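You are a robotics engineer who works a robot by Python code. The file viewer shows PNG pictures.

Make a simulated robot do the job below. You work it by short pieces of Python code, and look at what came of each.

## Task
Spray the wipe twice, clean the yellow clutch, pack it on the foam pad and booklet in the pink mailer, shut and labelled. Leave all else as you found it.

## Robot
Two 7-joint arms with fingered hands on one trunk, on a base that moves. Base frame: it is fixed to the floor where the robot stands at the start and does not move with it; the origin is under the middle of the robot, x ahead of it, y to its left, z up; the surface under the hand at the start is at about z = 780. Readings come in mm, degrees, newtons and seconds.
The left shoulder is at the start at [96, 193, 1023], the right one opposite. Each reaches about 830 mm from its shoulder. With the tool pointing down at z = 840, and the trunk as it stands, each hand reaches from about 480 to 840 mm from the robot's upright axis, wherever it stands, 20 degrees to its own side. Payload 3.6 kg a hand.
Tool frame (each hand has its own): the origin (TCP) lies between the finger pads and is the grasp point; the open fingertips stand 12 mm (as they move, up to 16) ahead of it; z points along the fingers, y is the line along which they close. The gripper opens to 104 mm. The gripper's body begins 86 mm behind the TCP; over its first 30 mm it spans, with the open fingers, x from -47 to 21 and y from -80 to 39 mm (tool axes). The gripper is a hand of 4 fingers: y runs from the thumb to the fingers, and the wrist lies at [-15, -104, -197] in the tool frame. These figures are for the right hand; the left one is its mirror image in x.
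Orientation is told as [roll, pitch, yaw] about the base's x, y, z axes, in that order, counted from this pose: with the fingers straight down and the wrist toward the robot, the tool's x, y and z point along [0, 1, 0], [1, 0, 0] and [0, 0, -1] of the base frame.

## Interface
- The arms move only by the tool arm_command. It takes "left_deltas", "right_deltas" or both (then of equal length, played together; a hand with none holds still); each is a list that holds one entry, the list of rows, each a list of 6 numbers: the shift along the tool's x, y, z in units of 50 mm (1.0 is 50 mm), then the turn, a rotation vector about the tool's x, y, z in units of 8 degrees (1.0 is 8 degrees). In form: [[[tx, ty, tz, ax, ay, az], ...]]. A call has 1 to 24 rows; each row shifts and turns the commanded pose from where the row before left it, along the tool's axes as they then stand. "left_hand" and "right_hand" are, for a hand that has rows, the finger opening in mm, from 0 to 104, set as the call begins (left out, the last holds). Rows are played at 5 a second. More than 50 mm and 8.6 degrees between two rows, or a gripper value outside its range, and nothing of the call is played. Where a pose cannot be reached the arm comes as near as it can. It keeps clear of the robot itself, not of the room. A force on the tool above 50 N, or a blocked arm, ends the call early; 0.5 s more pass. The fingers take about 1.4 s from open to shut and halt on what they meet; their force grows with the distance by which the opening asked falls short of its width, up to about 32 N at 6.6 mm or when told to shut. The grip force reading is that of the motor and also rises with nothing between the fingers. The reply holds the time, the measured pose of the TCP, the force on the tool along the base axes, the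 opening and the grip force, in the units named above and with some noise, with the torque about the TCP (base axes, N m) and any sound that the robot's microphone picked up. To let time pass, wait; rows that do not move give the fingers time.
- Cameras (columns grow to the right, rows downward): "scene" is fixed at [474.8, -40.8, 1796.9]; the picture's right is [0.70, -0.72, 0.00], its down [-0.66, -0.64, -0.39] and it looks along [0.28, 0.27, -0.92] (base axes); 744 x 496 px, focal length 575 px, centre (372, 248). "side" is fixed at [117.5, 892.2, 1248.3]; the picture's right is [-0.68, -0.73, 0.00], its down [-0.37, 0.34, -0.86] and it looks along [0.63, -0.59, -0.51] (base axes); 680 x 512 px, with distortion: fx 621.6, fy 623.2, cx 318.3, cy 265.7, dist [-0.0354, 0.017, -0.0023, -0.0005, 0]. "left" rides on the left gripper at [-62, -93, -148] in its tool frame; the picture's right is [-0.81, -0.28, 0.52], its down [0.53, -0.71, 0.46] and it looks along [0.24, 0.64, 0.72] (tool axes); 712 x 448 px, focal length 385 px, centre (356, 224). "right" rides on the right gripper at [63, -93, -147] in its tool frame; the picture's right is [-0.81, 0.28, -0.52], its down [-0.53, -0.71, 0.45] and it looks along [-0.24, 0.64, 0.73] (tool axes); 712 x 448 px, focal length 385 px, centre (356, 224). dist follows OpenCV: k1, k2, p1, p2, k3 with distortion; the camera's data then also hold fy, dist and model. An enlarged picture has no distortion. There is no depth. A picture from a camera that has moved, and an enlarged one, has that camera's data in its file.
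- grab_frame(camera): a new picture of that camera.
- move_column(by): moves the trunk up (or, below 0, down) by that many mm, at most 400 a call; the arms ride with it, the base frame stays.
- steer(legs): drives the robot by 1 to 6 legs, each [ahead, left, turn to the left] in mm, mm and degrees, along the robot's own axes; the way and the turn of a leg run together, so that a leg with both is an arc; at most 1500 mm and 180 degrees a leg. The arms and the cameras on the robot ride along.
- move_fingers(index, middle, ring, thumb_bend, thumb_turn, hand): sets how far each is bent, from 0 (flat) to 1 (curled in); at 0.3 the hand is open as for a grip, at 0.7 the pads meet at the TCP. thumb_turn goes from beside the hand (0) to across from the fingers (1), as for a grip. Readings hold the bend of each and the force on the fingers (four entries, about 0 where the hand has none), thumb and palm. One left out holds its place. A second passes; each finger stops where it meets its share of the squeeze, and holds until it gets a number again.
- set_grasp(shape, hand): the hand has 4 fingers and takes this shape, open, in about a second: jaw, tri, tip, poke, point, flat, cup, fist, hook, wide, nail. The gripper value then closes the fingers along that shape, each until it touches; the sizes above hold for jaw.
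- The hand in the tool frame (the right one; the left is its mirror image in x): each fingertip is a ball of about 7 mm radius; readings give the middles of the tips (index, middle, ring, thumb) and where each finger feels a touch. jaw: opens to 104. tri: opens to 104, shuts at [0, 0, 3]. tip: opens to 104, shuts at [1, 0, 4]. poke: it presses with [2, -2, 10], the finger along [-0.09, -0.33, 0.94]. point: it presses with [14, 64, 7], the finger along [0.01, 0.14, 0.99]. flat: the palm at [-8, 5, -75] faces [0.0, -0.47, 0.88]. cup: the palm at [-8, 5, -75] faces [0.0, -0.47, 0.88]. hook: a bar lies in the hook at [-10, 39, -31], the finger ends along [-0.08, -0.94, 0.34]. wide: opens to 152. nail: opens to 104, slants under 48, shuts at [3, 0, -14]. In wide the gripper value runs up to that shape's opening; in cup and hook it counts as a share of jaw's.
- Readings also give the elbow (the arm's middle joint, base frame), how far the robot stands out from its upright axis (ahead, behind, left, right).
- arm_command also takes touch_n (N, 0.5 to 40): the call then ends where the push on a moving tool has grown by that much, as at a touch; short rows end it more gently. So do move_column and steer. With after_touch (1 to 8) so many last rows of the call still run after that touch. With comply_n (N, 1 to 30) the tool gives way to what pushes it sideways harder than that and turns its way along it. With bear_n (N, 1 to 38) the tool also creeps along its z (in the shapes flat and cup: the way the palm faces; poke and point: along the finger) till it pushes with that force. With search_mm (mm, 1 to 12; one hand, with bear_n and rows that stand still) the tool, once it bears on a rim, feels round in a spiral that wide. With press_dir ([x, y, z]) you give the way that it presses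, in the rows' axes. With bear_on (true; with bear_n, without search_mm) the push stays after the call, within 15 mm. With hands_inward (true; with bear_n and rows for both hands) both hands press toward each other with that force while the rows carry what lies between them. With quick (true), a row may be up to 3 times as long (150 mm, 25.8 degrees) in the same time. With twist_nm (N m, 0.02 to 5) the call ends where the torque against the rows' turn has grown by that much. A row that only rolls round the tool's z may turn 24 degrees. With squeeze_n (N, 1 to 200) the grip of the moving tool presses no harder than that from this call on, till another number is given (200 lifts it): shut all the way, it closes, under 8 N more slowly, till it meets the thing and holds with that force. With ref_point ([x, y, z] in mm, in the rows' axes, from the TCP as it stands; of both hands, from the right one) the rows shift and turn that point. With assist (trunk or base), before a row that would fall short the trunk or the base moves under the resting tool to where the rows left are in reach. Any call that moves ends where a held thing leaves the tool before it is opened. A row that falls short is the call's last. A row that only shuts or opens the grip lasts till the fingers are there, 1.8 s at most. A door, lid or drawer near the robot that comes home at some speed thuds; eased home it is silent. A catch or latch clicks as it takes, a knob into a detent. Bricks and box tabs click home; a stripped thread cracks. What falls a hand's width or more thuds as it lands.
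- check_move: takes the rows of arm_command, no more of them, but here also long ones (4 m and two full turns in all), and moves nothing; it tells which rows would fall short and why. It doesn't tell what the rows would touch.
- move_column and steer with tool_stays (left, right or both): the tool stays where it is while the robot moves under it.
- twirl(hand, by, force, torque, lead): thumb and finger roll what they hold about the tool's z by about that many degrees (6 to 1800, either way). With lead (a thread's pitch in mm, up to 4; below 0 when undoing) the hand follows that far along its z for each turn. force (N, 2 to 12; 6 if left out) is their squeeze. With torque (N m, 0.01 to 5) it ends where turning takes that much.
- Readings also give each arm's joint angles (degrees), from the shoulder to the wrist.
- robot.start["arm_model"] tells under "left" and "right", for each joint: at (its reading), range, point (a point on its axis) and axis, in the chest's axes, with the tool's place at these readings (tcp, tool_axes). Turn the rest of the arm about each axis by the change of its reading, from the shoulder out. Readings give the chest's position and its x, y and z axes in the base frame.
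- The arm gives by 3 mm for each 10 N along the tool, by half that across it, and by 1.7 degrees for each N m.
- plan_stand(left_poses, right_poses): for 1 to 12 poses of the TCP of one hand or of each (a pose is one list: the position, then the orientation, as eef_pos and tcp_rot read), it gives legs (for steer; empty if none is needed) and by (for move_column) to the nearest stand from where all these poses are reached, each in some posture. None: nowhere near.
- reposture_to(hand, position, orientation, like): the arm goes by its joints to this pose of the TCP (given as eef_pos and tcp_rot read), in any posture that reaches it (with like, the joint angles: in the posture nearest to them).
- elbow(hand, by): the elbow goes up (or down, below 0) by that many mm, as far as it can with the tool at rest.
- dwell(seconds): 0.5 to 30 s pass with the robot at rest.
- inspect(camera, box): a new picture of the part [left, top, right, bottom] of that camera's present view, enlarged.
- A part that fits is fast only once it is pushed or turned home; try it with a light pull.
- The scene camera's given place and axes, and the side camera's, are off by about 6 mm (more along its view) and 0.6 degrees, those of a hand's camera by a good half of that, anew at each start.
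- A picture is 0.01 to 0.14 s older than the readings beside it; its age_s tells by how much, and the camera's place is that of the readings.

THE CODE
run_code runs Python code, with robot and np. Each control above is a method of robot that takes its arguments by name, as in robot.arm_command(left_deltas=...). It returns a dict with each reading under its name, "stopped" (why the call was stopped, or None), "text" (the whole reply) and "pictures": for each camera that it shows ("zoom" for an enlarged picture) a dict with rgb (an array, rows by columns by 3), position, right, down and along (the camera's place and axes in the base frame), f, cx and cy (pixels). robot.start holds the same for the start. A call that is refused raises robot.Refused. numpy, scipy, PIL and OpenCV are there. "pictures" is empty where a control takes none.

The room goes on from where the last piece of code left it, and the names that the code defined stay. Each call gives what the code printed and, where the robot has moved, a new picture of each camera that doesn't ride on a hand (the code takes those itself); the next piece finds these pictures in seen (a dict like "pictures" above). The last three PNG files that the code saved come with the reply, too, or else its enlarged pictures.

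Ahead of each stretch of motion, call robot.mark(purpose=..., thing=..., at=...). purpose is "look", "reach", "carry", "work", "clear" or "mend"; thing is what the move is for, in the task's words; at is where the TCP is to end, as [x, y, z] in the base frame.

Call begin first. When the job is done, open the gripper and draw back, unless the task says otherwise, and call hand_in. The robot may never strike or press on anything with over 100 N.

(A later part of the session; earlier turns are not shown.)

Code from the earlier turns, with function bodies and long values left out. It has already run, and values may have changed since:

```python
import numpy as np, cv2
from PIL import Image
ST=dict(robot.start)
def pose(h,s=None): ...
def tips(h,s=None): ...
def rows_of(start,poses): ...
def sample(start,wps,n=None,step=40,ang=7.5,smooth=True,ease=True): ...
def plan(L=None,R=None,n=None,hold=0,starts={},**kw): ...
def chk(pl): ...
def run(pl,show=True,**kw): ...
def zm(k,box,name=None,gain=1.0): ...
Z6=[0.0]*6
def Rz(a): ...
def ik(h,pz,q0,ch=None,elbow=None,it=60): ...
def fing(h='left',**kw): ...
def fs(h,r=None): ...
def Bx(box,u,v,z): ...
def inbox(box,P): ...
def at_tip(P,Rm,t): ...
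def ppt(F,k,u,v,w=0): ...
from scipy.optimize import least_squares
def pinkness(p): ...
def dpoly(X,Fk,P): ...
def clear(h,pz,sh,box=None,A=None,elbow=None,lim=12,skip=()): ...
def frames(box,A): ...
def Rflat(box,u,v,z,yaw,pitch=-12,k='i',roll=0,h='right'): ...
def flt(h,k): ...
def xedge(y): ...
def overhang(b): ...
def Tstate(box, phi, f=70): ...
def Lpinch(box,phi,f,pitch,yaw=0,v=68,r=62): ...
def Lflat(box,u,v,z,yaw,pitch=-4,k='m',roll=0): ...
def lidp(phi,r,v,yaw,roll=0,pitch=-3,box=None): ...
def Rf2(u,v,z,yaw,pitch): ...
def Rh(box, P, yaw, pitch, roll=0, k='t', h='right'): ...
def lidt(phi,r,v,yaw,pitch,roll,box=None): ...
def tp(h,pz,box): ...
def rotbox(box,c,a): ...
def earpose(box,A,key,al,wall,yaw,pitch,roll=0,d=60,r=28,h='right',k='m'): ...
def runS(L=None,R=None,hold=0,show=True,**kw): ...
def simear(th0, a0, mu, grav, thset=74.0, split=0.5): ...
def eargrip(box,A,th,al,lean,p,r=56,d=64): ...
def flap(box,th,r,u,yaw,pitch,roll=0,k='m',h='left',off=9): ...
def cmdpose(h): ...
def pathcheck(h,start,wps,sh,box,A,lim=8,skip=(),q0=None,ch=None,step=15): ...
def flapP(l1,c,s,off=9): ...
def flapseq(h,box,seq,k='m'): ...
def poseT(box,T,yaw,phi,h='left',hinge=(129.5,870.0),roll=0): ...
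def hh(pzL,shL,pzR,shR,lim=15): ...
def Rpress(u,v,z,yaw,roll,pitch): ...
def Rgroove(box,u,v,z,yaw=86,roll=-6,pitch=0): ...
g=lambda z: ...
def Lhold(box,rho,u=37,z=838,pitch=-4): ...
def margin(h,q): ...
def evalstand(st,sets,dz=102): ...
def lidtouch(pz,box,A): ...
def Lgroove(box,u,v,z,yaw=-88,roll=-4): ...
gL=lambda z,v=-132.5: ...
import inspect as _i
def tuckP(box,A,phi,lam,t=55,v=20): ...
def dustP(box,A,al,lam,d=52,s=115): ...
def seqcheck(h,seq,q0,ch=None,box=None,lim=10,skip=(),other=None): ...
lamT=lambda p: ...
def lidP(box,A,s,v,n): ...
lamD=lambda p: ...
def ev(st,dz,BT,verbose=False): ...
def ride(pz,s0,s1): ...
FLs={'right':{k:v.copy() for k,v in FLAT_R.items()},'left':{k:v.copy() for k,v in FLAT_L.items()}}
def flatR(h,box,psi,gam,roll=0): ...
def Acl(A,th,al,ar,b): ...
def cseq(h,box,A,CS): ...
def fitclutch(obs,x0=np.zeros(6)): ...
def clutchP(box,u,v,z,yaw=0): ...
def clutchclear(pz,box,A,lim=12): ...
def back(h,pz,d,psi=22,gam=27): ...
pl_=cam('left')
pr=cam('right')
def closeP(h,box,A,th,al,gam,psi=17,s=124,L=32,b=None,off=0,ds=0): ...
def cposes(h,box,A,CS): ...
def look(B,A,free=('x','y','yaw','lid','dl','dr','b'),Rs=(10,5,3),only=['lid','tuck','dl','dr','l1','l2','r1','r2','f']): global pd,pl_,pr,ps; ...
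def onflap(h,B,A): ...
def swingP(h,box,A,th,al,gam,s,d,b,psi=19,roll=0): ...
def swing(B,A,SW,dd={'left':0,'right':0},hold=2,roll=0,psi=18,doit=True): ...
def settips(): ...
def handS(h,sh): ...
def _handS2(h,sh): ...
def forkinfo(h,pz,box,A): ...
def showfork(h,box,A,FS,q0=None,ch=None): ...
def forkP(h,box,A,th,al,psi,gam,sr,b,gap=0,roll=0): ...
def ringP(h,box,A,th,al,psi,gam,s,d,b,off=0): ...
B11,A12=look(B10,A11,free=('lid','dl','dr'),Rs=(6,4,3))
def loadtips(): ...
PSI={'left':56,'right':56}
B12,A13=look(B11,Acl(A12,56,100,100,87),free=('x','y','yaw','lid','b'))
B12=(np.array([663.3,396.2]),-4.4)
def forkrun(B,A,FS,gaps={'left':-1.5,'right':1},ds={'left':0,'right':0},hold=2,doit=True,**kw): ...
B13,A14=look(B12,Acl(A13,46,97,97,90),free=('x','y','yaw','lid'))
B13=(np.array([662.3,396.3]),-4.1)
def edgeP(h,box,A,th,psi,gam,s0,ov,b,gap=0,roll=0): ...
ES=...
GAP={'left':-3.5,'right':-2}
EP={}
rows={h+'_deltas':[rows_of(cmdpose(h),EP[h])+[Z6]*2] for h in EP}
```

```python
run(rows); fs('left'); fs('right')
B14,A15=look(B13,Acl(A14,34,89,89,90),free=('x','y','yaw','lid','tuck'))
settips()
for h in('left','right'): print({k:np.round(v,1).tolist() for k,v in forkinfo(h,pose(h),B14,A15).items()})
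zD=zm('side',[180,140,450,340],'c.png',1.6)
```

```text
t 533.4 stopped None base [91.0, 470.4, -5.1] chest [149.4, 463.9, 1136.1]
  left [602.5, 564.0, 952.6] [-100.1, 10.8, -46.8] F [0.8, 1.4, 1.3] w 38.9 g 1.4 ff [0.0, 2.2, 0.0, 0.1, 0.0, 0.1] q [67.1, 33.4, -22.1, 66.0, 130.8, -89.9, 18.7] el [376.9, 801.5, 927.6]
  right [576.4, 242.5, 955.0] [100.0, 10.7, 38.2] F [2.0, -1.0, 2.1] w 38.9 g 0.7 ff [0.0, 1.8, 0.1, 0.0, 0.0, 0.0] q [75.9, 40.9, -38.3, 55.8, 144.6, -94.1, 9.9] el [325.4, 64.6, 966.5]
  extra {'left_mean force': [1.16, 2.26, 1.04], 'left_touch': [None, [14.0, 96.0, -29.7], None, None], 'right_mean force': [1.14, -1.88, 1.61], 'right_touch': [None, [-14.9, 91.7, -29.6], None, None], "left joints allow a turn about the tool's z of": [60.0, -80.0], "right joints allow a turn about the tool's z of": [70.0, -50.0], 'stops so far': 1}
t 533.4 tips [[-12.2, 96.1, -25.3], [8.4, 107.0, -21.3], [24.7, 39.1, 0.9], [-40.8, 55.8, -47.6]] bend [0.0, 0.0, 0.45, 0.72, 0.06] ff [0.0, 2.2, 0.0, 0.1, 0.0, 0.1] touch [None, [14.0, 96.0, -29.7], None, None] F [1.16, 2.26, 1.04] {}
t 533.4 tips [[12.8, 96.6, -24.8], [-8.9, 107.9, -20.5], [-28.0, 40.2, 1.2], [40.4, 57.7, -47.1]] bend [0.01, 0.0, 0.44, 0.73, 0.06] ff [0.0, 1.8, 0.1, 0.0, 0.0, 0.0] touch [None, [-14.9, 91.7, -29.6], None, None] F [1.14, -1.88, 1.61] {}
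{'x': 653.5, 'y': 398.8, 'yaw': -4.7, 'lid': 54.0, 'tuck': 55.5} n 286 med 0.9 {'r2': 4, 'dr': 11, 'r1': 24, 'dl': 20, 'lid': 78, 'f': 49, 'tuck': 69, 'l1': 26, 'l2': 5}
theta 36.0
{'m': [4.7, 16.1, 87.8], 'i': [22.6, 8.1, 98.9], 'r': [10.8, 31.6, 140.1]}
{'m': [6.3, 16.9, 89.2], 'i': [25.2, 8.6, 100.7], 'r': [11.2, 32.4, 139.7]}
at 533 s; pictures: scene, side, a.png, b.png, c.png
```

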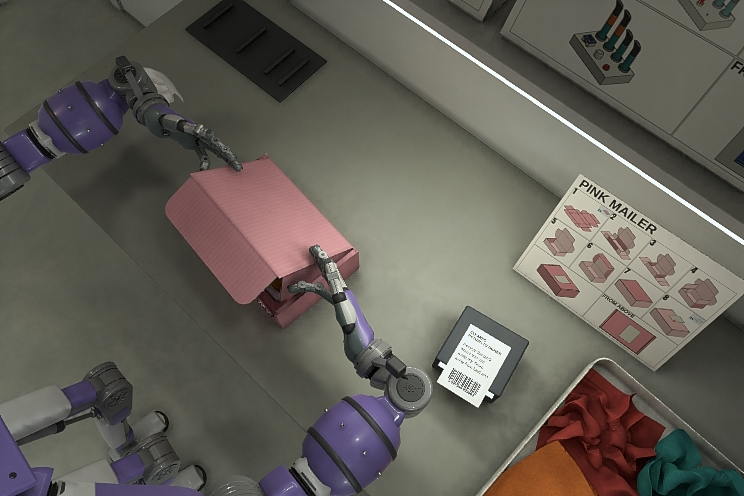

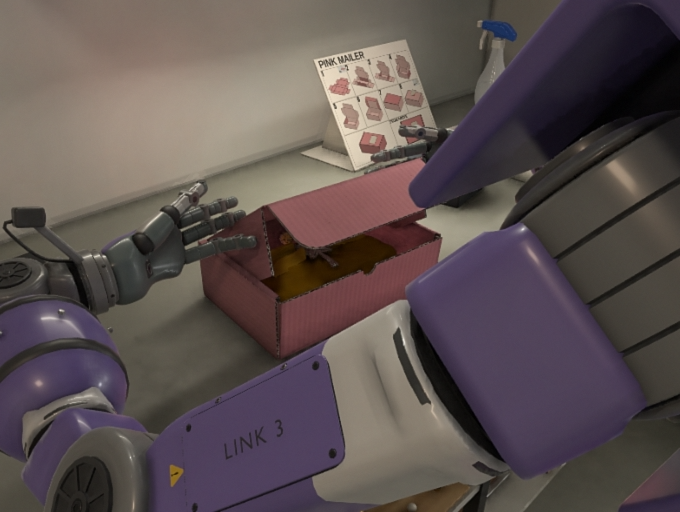

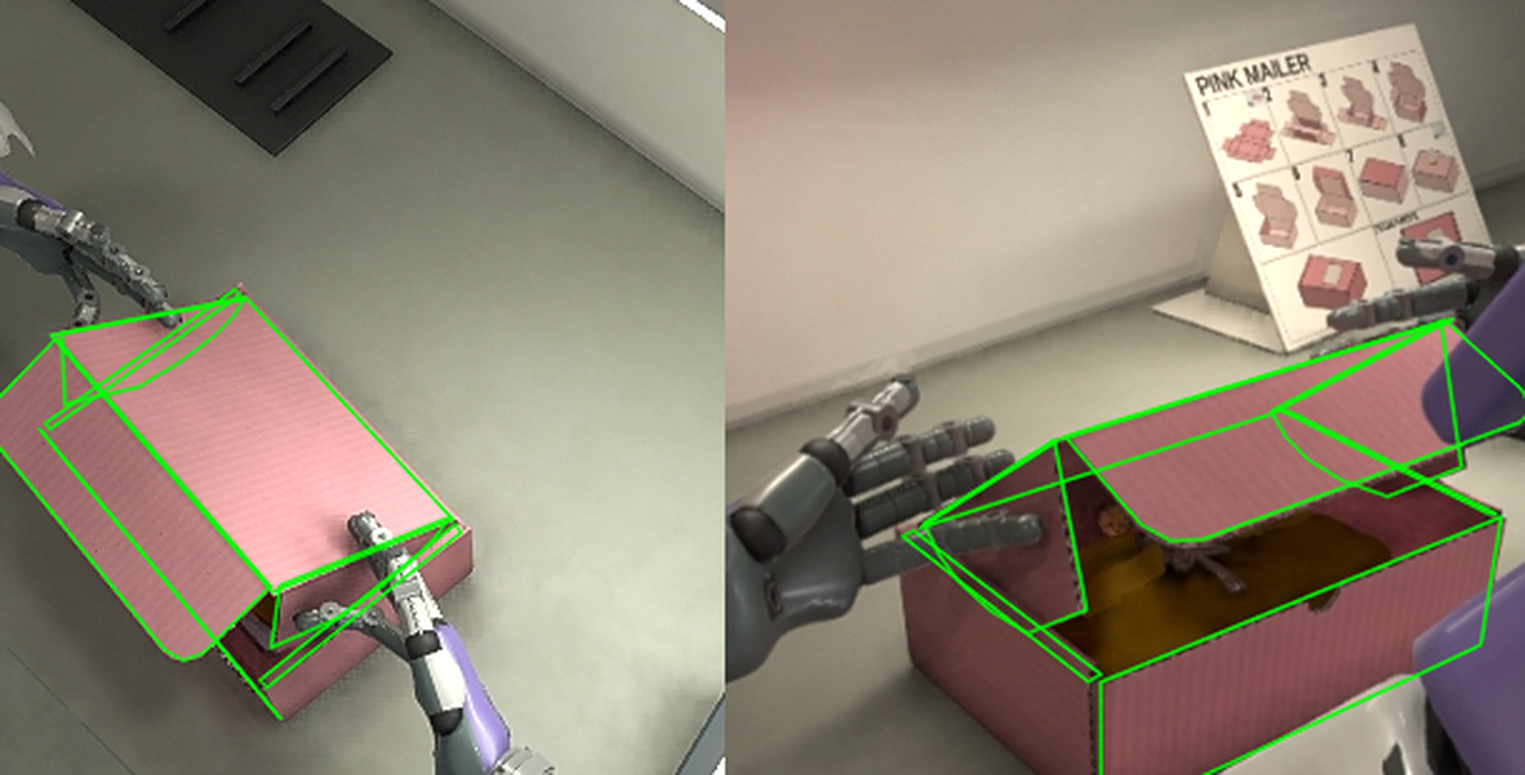

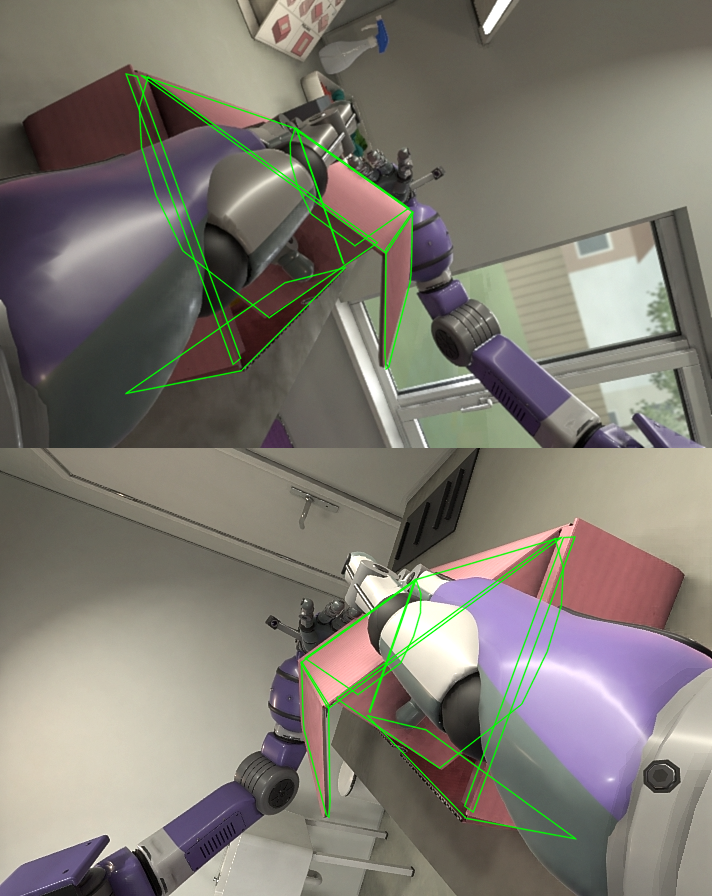

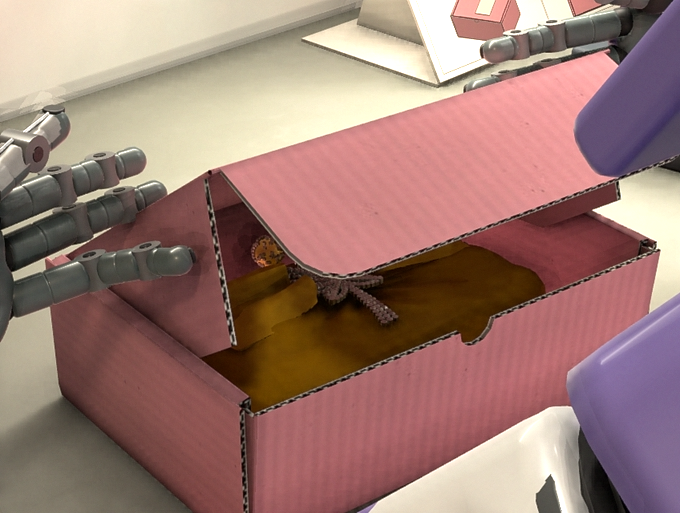

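```python
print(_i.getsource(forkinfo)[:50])
def tuckTip(box,A,th,phi,psi,gam,b,t=52,v=5,off=0,tipv=None):
    F=frames(box,{**A,'b':b,'lid':180-th-b,'tuck':phi})['tuck']; Rm=flatR('left',box,psi,gam)[0]
    return at_tip((F@np.array([346+t,v,-3-7-off,1]))[:3],Rm,FLs['left']['m'] if tipv is None else tipv)
def Atk(A,th,phi,b): return {**A,'b':b,'lid':180-th-b,'tuck':phi}
p,Rm=pose('left'); du=Rz(B14[1])@np.array([1.,0,0]); dv=Rz(B14[1])@np.array([0,1.,0])
FLs['left']['m']=np.array([10.8,106,-19.1])
pre=tuckTip(B14,A15,38,55.5,42,28,89,off=16)
wL=[(p+[0,0,22]+6*dv,Rm),at_tip(Bx(B14,-22,95,1003),flatR('left',B14,62,22)[0],FLs['left']['m']),at_tip(Bx(B14,-85,35,1003),flatR('left',B14,48,27)[0],FLs['left']['m']),pre]
qe=pathcheck('left',pose('left'),wL,'K',B14,Atk(A15,38,55.5,89),lim=12)
TK=[(36,55.5,42,28,89),(35,68,42,28,88),(34,81,42,27,87),(33,93,41,26,86),(32,101,40,25,85),(27,100,40,25,85),(22,98,40,25,85),(18,96,40,25,85)]
seq=[(str(c[:2]),tuckTip(B14,A15,*c),'K',Atk(A15,c[0],c[1],c[4])) for c in TK]; seqcheck('left',seq,qe,box=B14,lim=12,other=(pose('right'),'K'))
for c in TK: F=frames(B14,Atk(A15,c[0],c[1],c[4])); print(c[:2],'tip',np.round(inbox(B14,ppt(F,'tuck',423,0,-3))),'finger',np.round(inbox(B14,ppt(F,'tuck',398,5,-10))))
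print('wall top',inbox(B14,ppt(frames(B14,A15),'f',-172,60,0)))
```

```text
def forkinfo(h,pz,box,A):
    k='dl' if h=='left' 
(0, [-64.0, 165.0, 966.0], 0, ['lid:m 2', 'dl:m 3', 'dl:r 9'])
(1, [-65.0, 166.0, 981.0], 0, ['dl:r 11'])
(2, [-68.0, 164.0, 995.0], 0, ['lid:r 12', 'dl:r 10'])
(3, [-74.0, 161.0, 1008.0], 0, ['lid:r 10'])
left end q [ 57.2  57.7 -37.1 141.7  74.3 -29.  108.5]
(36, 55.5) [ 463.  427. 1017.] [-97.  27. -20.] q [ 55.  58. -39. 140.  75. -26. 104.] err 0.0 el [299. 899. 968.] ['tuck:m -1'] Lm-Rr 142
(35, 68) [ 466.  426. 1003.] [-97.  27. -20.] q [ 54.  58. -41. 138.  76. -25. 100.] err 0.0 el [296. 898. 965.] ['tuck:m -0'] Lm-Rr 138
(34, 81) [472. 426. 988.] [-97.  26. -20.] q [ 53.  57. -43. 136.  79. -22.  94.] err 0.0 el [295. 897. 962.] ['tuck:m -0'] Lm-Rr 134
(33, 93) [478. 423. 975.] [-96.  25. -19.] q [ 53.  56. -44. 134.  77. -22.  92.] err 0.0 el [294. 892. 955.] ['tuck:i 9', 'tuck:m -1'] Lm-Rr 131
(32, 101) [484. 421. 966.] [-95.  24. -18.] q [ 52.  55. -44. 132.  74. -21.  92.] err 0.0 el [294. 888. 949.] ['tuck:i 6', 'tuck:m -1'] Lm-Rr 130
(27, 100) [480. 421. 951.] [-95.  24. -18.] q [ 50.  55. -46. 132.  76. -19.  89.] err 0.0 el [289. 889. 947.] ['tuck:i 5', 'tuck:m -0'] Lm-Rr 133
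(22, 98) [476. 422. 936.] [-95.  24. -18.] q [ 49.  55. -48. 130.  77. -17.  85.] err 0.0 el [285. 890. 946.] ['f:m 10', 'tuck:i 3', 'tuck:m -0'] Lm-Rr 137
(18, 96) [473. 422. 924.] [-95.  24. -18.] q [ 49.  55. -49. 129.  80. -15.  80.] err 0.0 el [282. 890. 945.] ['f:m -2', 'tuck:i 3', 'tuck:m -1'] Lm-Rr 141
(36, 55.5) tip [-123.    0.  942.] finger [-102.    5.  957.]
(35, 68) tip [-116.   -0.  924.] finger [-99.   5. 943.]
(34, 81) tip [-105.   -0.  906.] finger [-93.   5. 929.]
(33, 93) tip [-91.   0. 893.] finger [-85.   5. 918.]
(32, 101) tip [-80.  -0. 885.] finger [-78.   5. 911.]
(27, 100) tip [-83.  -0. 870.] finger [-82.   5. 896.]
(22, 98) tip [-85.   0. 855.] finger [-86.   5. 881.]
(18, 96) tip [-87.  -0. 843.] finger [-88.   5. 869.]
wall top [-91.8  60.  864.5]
at 533 s; pictures: none, as the robot has not moved
```

```python
robot.mark(purpose='reach',thing='pink mailer: tuck flap',at=[float(x) for x in pre[0]])
fing('right',ring=0.95)
FLs['right']['r']=np.array(ST['right_fingertips'][2],float)
pre=tuckTip(B14,A15,37,55.5,50,28,89,off=15)
p,Rm=pose('left')
wL=[(p+[0,0,24]+9*dv,Rm),at_tip(Bx(B14,-22,100,1006),flatR('left',B14,64,22)[0],FLs['left']['m']),at_tip(Bx(B14,-85,38,1003),flatR('left',B14,54,27)[0],FLs['left']['m']),pre]
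qe=pathcheck('left',pose('left'),wL,'K',B14,Atk(A15,38,55.5,89),lim=10)
oR=forkinfo('right',pose('right'),B14,A15); gR=oR['m'][0]-7.5; print(oR)
tR=edgeP('right',B14,A15,35.5,72,17,91,28,90,gR); print(inbox(B14,tR[0]+tR[1]@FLs['right']['m']),inbox(B14,tips('right')[1]),clear('right',tR,'K',B14,A15,lim=14))
pl=plan(L=wL,step=32); n=len(pl['left_deltas'][0]); rr=rows_of(cmdpose('right'),sample(cmdpose('right'),[tR],n=3,ease=False)); pl['right_deltas']=[rr+[Z6]*(n-3)]
t=chk(pl)['text']
if t.startswith('every'): run(pl); fs('left'); fs('right')
B15,A16=look(B14,A15,free=('x','y','yaw','lid','tuck'),Rs=(8,5,3))
settips(); print({k:np.round(v,1).tolist() for k,v in forkinfo('right',pose('right'),B15,A16).items()})
```

```text
t 534.7 tips [[12.8, 96.6, -24.8], [-8.9, 107.9, -20.5], [-25.0, -11.8, -20.5], [40.4, 57.7, -47.1]] bend [0.01, 0.0, 0.8, 0.73, 0.09] ff [0.1, 1.7, 0.1, 0.1, 0.0, 0.0] touch [None, [-15.1, 91.1, -29.7], None, None] F [1.32, -0.8, 1.17] {}
(0, [-64.0, 167.0, 965.0], 0, ['lid:m 1', 'dl:m 2'])
left end q [ 51.4  55.5 -30.7 134.5 103.8 -32.2  77.5]
{'m': (np.float64(6.274178188553648), np.float64(16.683690861027145), np.float64(89.47574789168124)), 'i': (np.float64(25.126488332698596), np.float64(8.373389219166242), np.float64(100.9986480660807)), 'r': (np.float64(62.25380844185052), np.float64(39.48262694786925), np.float64(163.45962672764864))}
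[ 23.9 -93.9 922.9] [  24.4 -105.4  923. ] ['lid:m -2', 'dr:m -1']
10 rows: every row is in reach
left fingertips at the last pose, as now bent (base frame): [[552.0, 420.0, 999.0], [549.0, 412.0, 977.0], [482.0, 421.0, 992.0], [543.0, 456.0, 1037.0]]
right fingertips at the last pose, as now bent (base frame): [[670.0, 292.0, 944.0], [669.0, 302.0, 923.0], [577.0, 228.0, 932.0], [663.0, 248.0, 975.0]]
t 537.2 stopped None base [91.0, 470.4, -5.1] chest [149.3, 463.7, 1135.9]
  left [461.0, 440.3, 1033.5] [-101.5, 26.1, -29.6] F [0.7, -0.4, -0.4] w 38.9 g 0.2 ff [0.0, 0.1, 0.1, 0.0, 0.0, 0.0] q [52.2, 56.3, -32.3, 134.9, 104.5, -31.0, 77.2] el [295.4, 897.0, 960.3]
  right [582.0, 250.0, 957.3] [102.0, 12.2, 40.5] F [1.5, -0.4, 1.4] w 38.6 g 1.0 ff [0.2, 1.3, 0.1, 0.1, 0.0, 0.1] q [77.9, 38.8, -39.3, 53.2, 144.3, -96.0, 12.0] el [332.3, 71.9, 968.3]
  extra {'right_touch': [None, [-15.8, 84.5, -35.0], None, None], "left joints allow a turn about the tool's z of": [230.0, -140.0], "right joints allow a turn about the tool's z of": [60.0, -50.0], 'stops so far': 1}
t 537.2 tips [[-12.2, 96.1, -25.3], [10.1, 105.5, -20.0], [27.6, 44.3, 1.0], [-40.8, 55.8, -47.6]] bend [0.0, 0.0, 0.42, 0.72, 0.06] ff [0.0, 0.1, 0.1, 0.0, 0.0, 0.0] touch None F None {}
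t 537.2 tips [[12.8, 96.6, -24.8], [-8.9, 107.9, -20.5], [-24.6, -14.5, -54.0], [40.4, 57.7, -47.1]] bend [0.01, 0.0, 0.95, 0.73, 0.06] ff [0.2, 1.3, 0.1, 0.1, 0.0, 0.1] touch [None, [-15.8, 84.5, -35.0], None, None] F None {}
{'x': 655.5, 'y': 397.4, 'yaw': -5.6, 'lid': 53.6, 'tuck': 56.8} n 193 med 1.05 {'r2': 1, 'dr': 10, 'r1': 19, 'dl': 14, 'lid': 68, 'f': 34, 'tuck': 42, 'l1': 2, 'l2': 3}
theta 36.4
{'m': [5.1, 29.3, 89.0], 'i': [24.0, 20.4, 99.5], 'r': [79.5, 28.2, 139.8]}
at 537 s; pictures: scene, side, a.png, b.png
```

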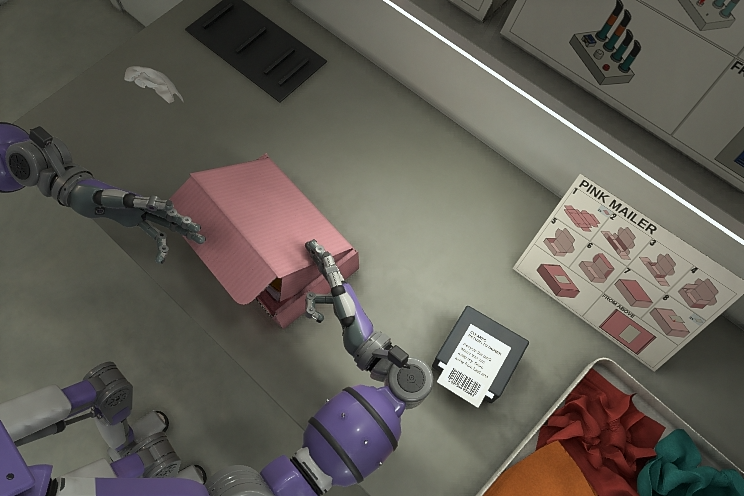

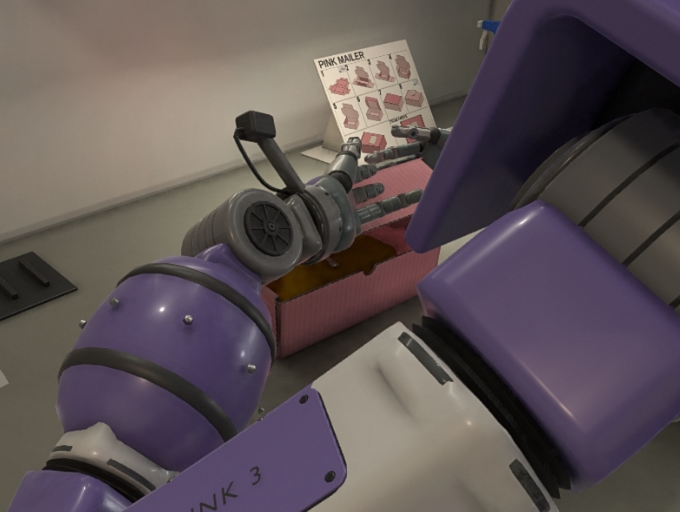

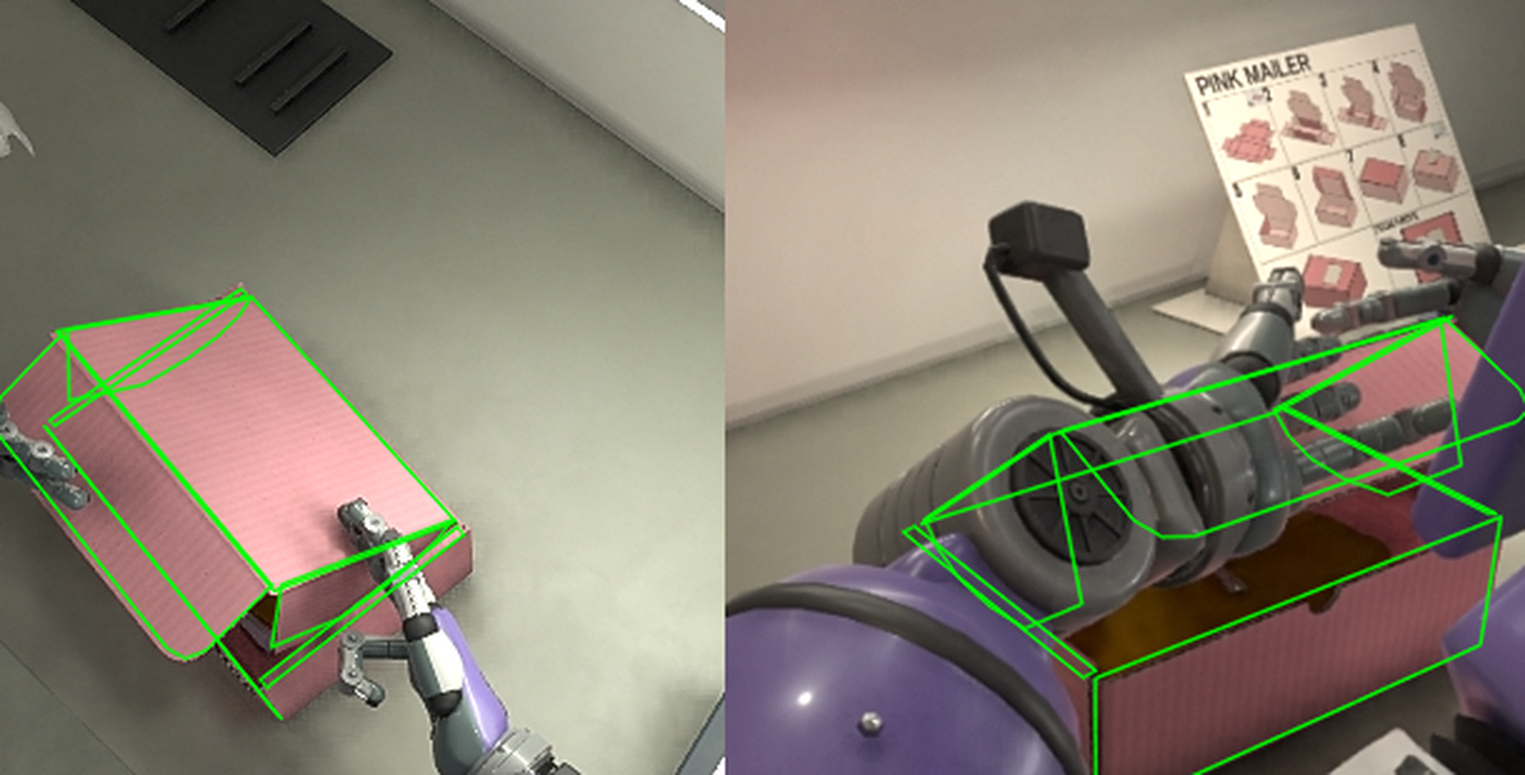

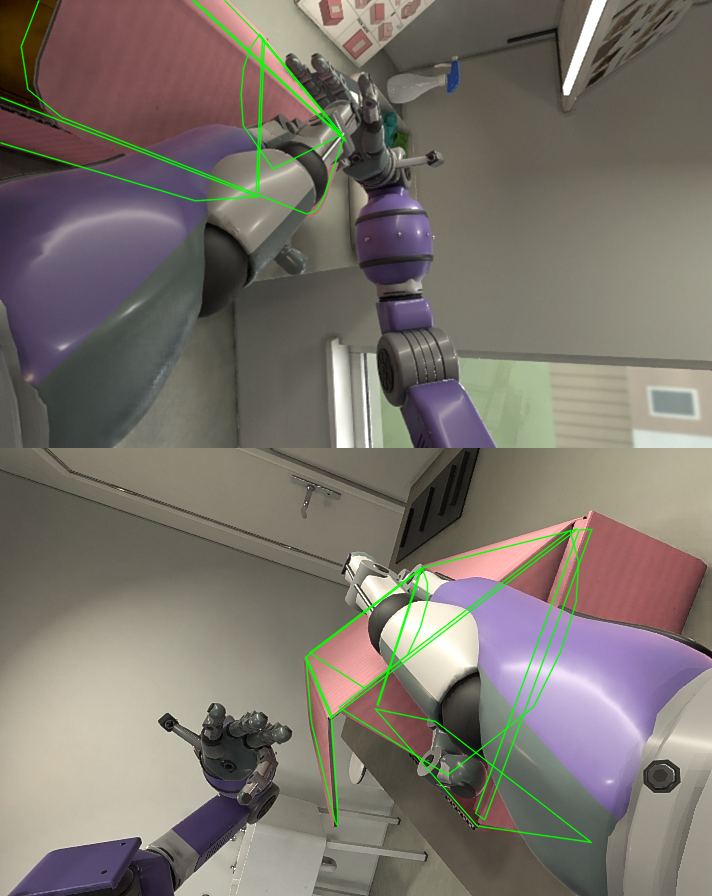

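```python
A16={**A15,'tuck':56}; B15=B14
gR=forkinfo('right',pose('right'),B15,A16)['m'][0]-7.5; print(gR)
TK=[(36,56,49,28,89.5),(35.7,64,48,28,89),(35.3,73,46,28,88.5),(34.8,82,44,27,88),(34.2,90,42,26,87),(33.6,97,41,25,86),(33,102,40,25,85.5)]
SL=[tuckTip(B15,A16,*c,t=54) for c in TK]; SR=[edgeP('right',B15,A16,c[0],72,17,89+(90-c[4])*0.6,29,c[4],gR) for c in TK]
print([np.round(inbox(B15,pz[0]+pz[1]@FLs['right']['m']),1).tolist() for pz in [pose('right')]+SR])
robot.mark(purpose='work',thing='pink mailer: tuck the flap inside the front wall',at=[float(x) for x in tuckTip(B15,A16,22,98,40,25,85)[0]])
rows={'left_deltas':[rows_of(pose('left'),SL)+[Z6]*2],'right_deltas':[rows_of(cmdpose('right'),SR)+[Z6]*2]}
t=chk(rows)['text']
if t.startswith('every'): run(rows); fs('left'); fs('right')
B16,A17=look(B15,Atk(A16,33,98,86),free=('x','y','yaw','lid','tuck','b'),Rs=(8,5,3))
zr=zm('right',[260,190,520,400],'c.png',1.4)
```

```text
-1.5242088552492268
[[26.3, -94.1, 921.8], [26.5, -92.9, 922.3], [26.7, -92.9, 922.1], [26.8, -92.9, 921.7], [26.8, -92.9, 921.3], [27.1, -92.9, 920.8], [27.5, -92.9, 920.3], [27.3, -92.9, 919.7]]
9 rows: every row is in reach
left fingertips at the last pose, as now bent (base frame): [[579.0, 417.0, 936.0], [577.0, 411.0, 913.0], [511.0, 408.0, 925.0], [562.0, 448.0, 976.0]]
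right fingertips at the last pose, as now bent (base frame): [[671.0, 292.0, 942.0], [671.0, 303.0, 921.0], [597.0, 200.0, 924.0], [664.0, 249.0, 974.0]]
t 539.0 stopped None base [91.0, 470.3, -5.1] chest [148.9, 463.8, 1136.5]
  left [482.7, 419.8, 966.7] [-95.1, 24.3, -18.0] F [-3.4, 0.7, 2.3] w 38.9 g 1.6 ff [0.0, 3.6, 0.0, 0.1, 0.1, 0.0] q [48.9, 52.4, -40.4, 132.8, 74.5, -24.2, 90.4] el [286.2, 881.7, 936.8]
  right [580.9, 249.5, 956.5] [102.0, 12.1, 40.5] F [-0.1, -0.2, 0.3] w 38.6 g 0.2 ff [0.1, 0.2, 0.1, 0.0, 0.0, 0.0] q [77.7, 38.6, -39.3, 53.1, 144.2, -95.9, 11.8] el [332.7, 73.5, 970.7]
  extra {'left_mean force': [-2.7, 0.3, 2.52], 'left_touch': [None, [5.3, 110.2, -13.4], None, None], 'right_mean force': [0.28, 0.26, 0.36], "left joints allow a turn about the tool's z of": [10.0, -150.0], "right joints allow a turn about the tool's z of": [60.0, -50.0], 'stops so far': 1}
t 539.0 tips [[-12.2, 96.1, -25.3], [9.1, 102.0, -14.8], [27.6, 44.3, 1.0], [-40.8, 55.8, -47.6]] bend [0.0, 0.03, 0.42, 0.72, 0.06] ff [0.0, 3.6, 0.0, 0.1, 0.1, 0.0] touch [None, [5.3, 110.2, -13.4], None, None] F [-2.7, 0.3, 2.52] {}
t 539.0 tips [[12.8, 96.6, -24.8], [-10.8, 106.4, -19.0], [-24.6, -14.5, -54.0], [40.4, 57.7, -47.1]] bend [0.01, 0.0, 0.95, 0.73, 0.06] ff [0.1, 0.2, 0.1, 0.0, 0.0, 0.0] touch None F [0.28, 0.26, 0.36] {}
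{'x': 655.9, 'y': 399.0, 'yaw': -5.3, 'lid': 55.4, 'tuck': 101.2, 'b': 90.7} n 248 med 1.07 {'r2': 2, 'dr': 7, 'r1': 22, 'dl': 22, 'lid': 88, 'f': 38, 'tuck': 53, 'l1': 11, 'l2': 5}
theta 33.9
at 539 s; pictures: scene, side, a.png, b.png, c.png
```

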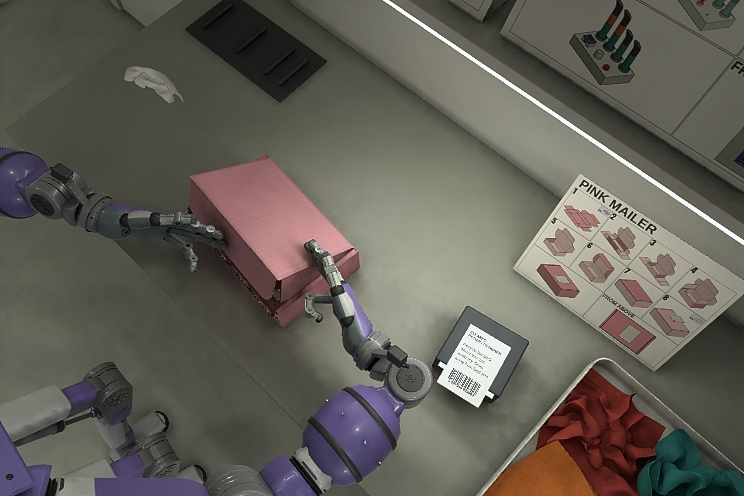

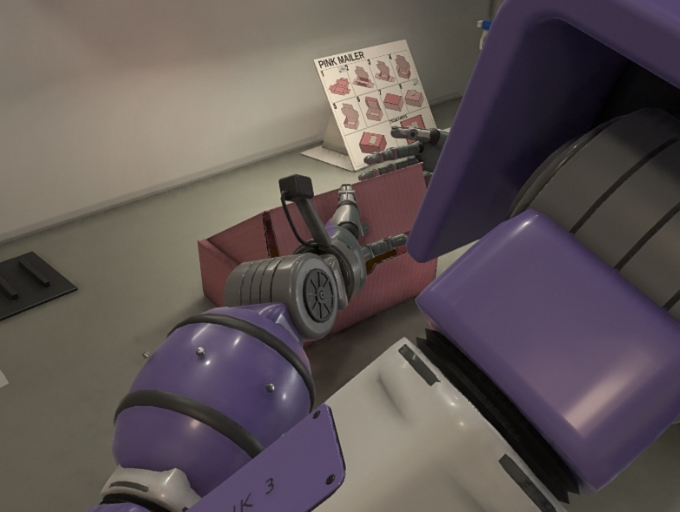

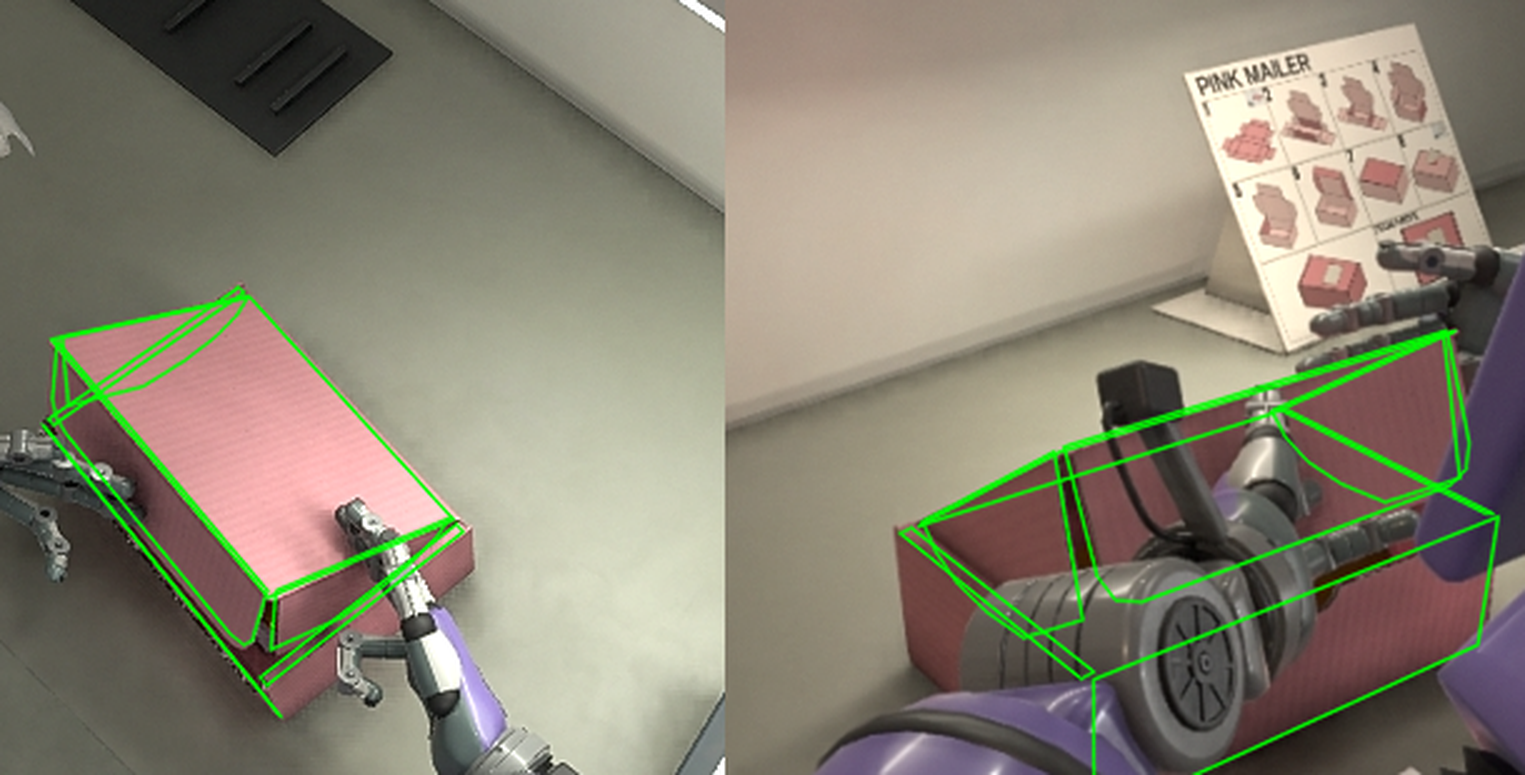

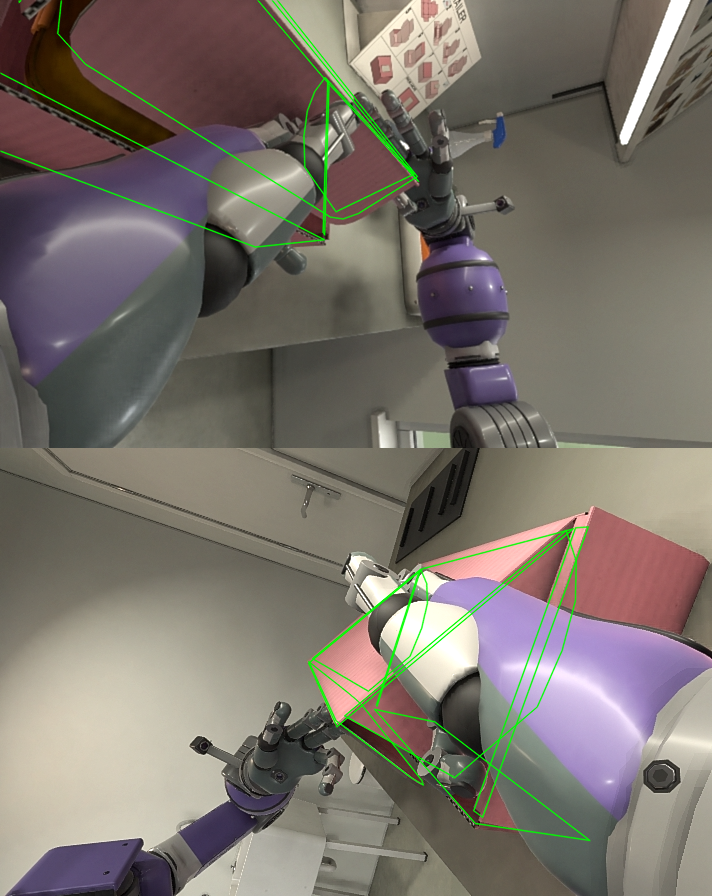

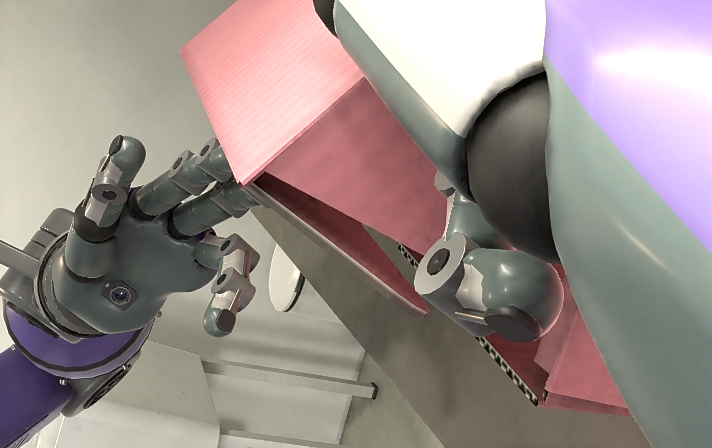

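```python
print(B16,A17)
print(pose('left'),pose('right'))
```

```text
(array([655.9, 399. ]), np.float64(-5.295615782524527)) {'f': np.float64(87.0531521761415), 'b': np.float64(90.68727907014011), 'efl': 90, 'efr': 90, 'ebl': 90, 'ebr': 90, 'lid': np.float64(55.40059425875164), 'dl': 89, 'dr': 89, 'tuck': np.float64(101.21231820641688), 'l1': 90, 'l2': 82, 'l3': 98, 'r1': 90, 'r2': 70, 'r3': 110, 'pitch': 0, 'roll': 0, 'dz': 0}
(array([482.7, 419.8, 966.7]), array([[-0.4,  0.9, -0.3],
       [ 0. , -0.3, -1. ],
       [-0.9, -0.4,  0.1]])) (array([580.9, 249.5, 956.5]), array([[ 0.3,  0.7, -0.6],
       [-0. ,  0.6,  0.8],
       [ 1. , -0.2,  0.2]]))
at 539 s; pictures: none, as the robot has not moved
```

```python
np.set_printoptions(precision=2,suppress=True)
B,A=look(B16,A17,free=())
Image.fromarray(np.vstack([pl_['rgb'],pr['rgb']])).save('c.png')
for k in ['left_fingertips','right_fingertips','left_force','right_force']:
    print(k,ST.get(k))
print([k for k in ST.keys()])
```

```text
theta 33.9
left_fingertips [[-12.2, 96.1, -25.3], [9.1, 102.0, -14.8], [27.6, 44.3, 1.0], [-40.8, 55.8, -47.6]]
right_fingertips [[12.8, 96.6, -24.8], [-10.8, 106.4, -19.0], [-24.6, -14.5, -54.0], [40.4, 57.7, -47.1]]
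left_force None
right_force None
['stopped', 'text', 'time', 'left_eef_pos', 'left_tcp_rot', 'left_wrist_force', 'left_moment', 'left_gripper_width', 'left_grasp_force', 'left_shape', 'left_bend', 'left_finger forces', 'left_fingertips', 'left_joint angles', 'left_elbow', 'right_eef_pos', 'right_tcp_rot', 'right_wrist_force', 'right_moment', 'right_gripper_width', 'right_grasp_force', 'right_shape', 'right_bend', 'right_finger forces', 'right_fingertips', 'right_joint angles', 'right_elbow', 'trunk travel left (down, up)', 'robot x, y, heading', 'stands out', 'chest position', 'chest axes', 'pictures', 'arm_model', "right joints allow a turn about the tool's z of", 'stopped in row 4 (right hand)', 'left_mean force', 'right_mean force', "left joints allow a turn about the tool's z of", 'left_touch', 'the left forearm leant on something, up to 25 N', 'stops so far', 'stopped in row 7 (left hand)', 'the left forearm leant on something, up to 11 N', 'stopped in row 4 (left hand)', 'stopped in row 2 (left hand)', 'heard', 'left_still pressing with', 'stopped in row 5 (right hand)', 'right_still pressing with', 'right_touch', 'stopped in row 2 (right hand)', 'stopped in row 3 (left hand)', 'stopped in row 6 (left hand)', 'stopped in row 7 (right hand)']
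at 539 s; pictures: a.png, b.png, c.png
```

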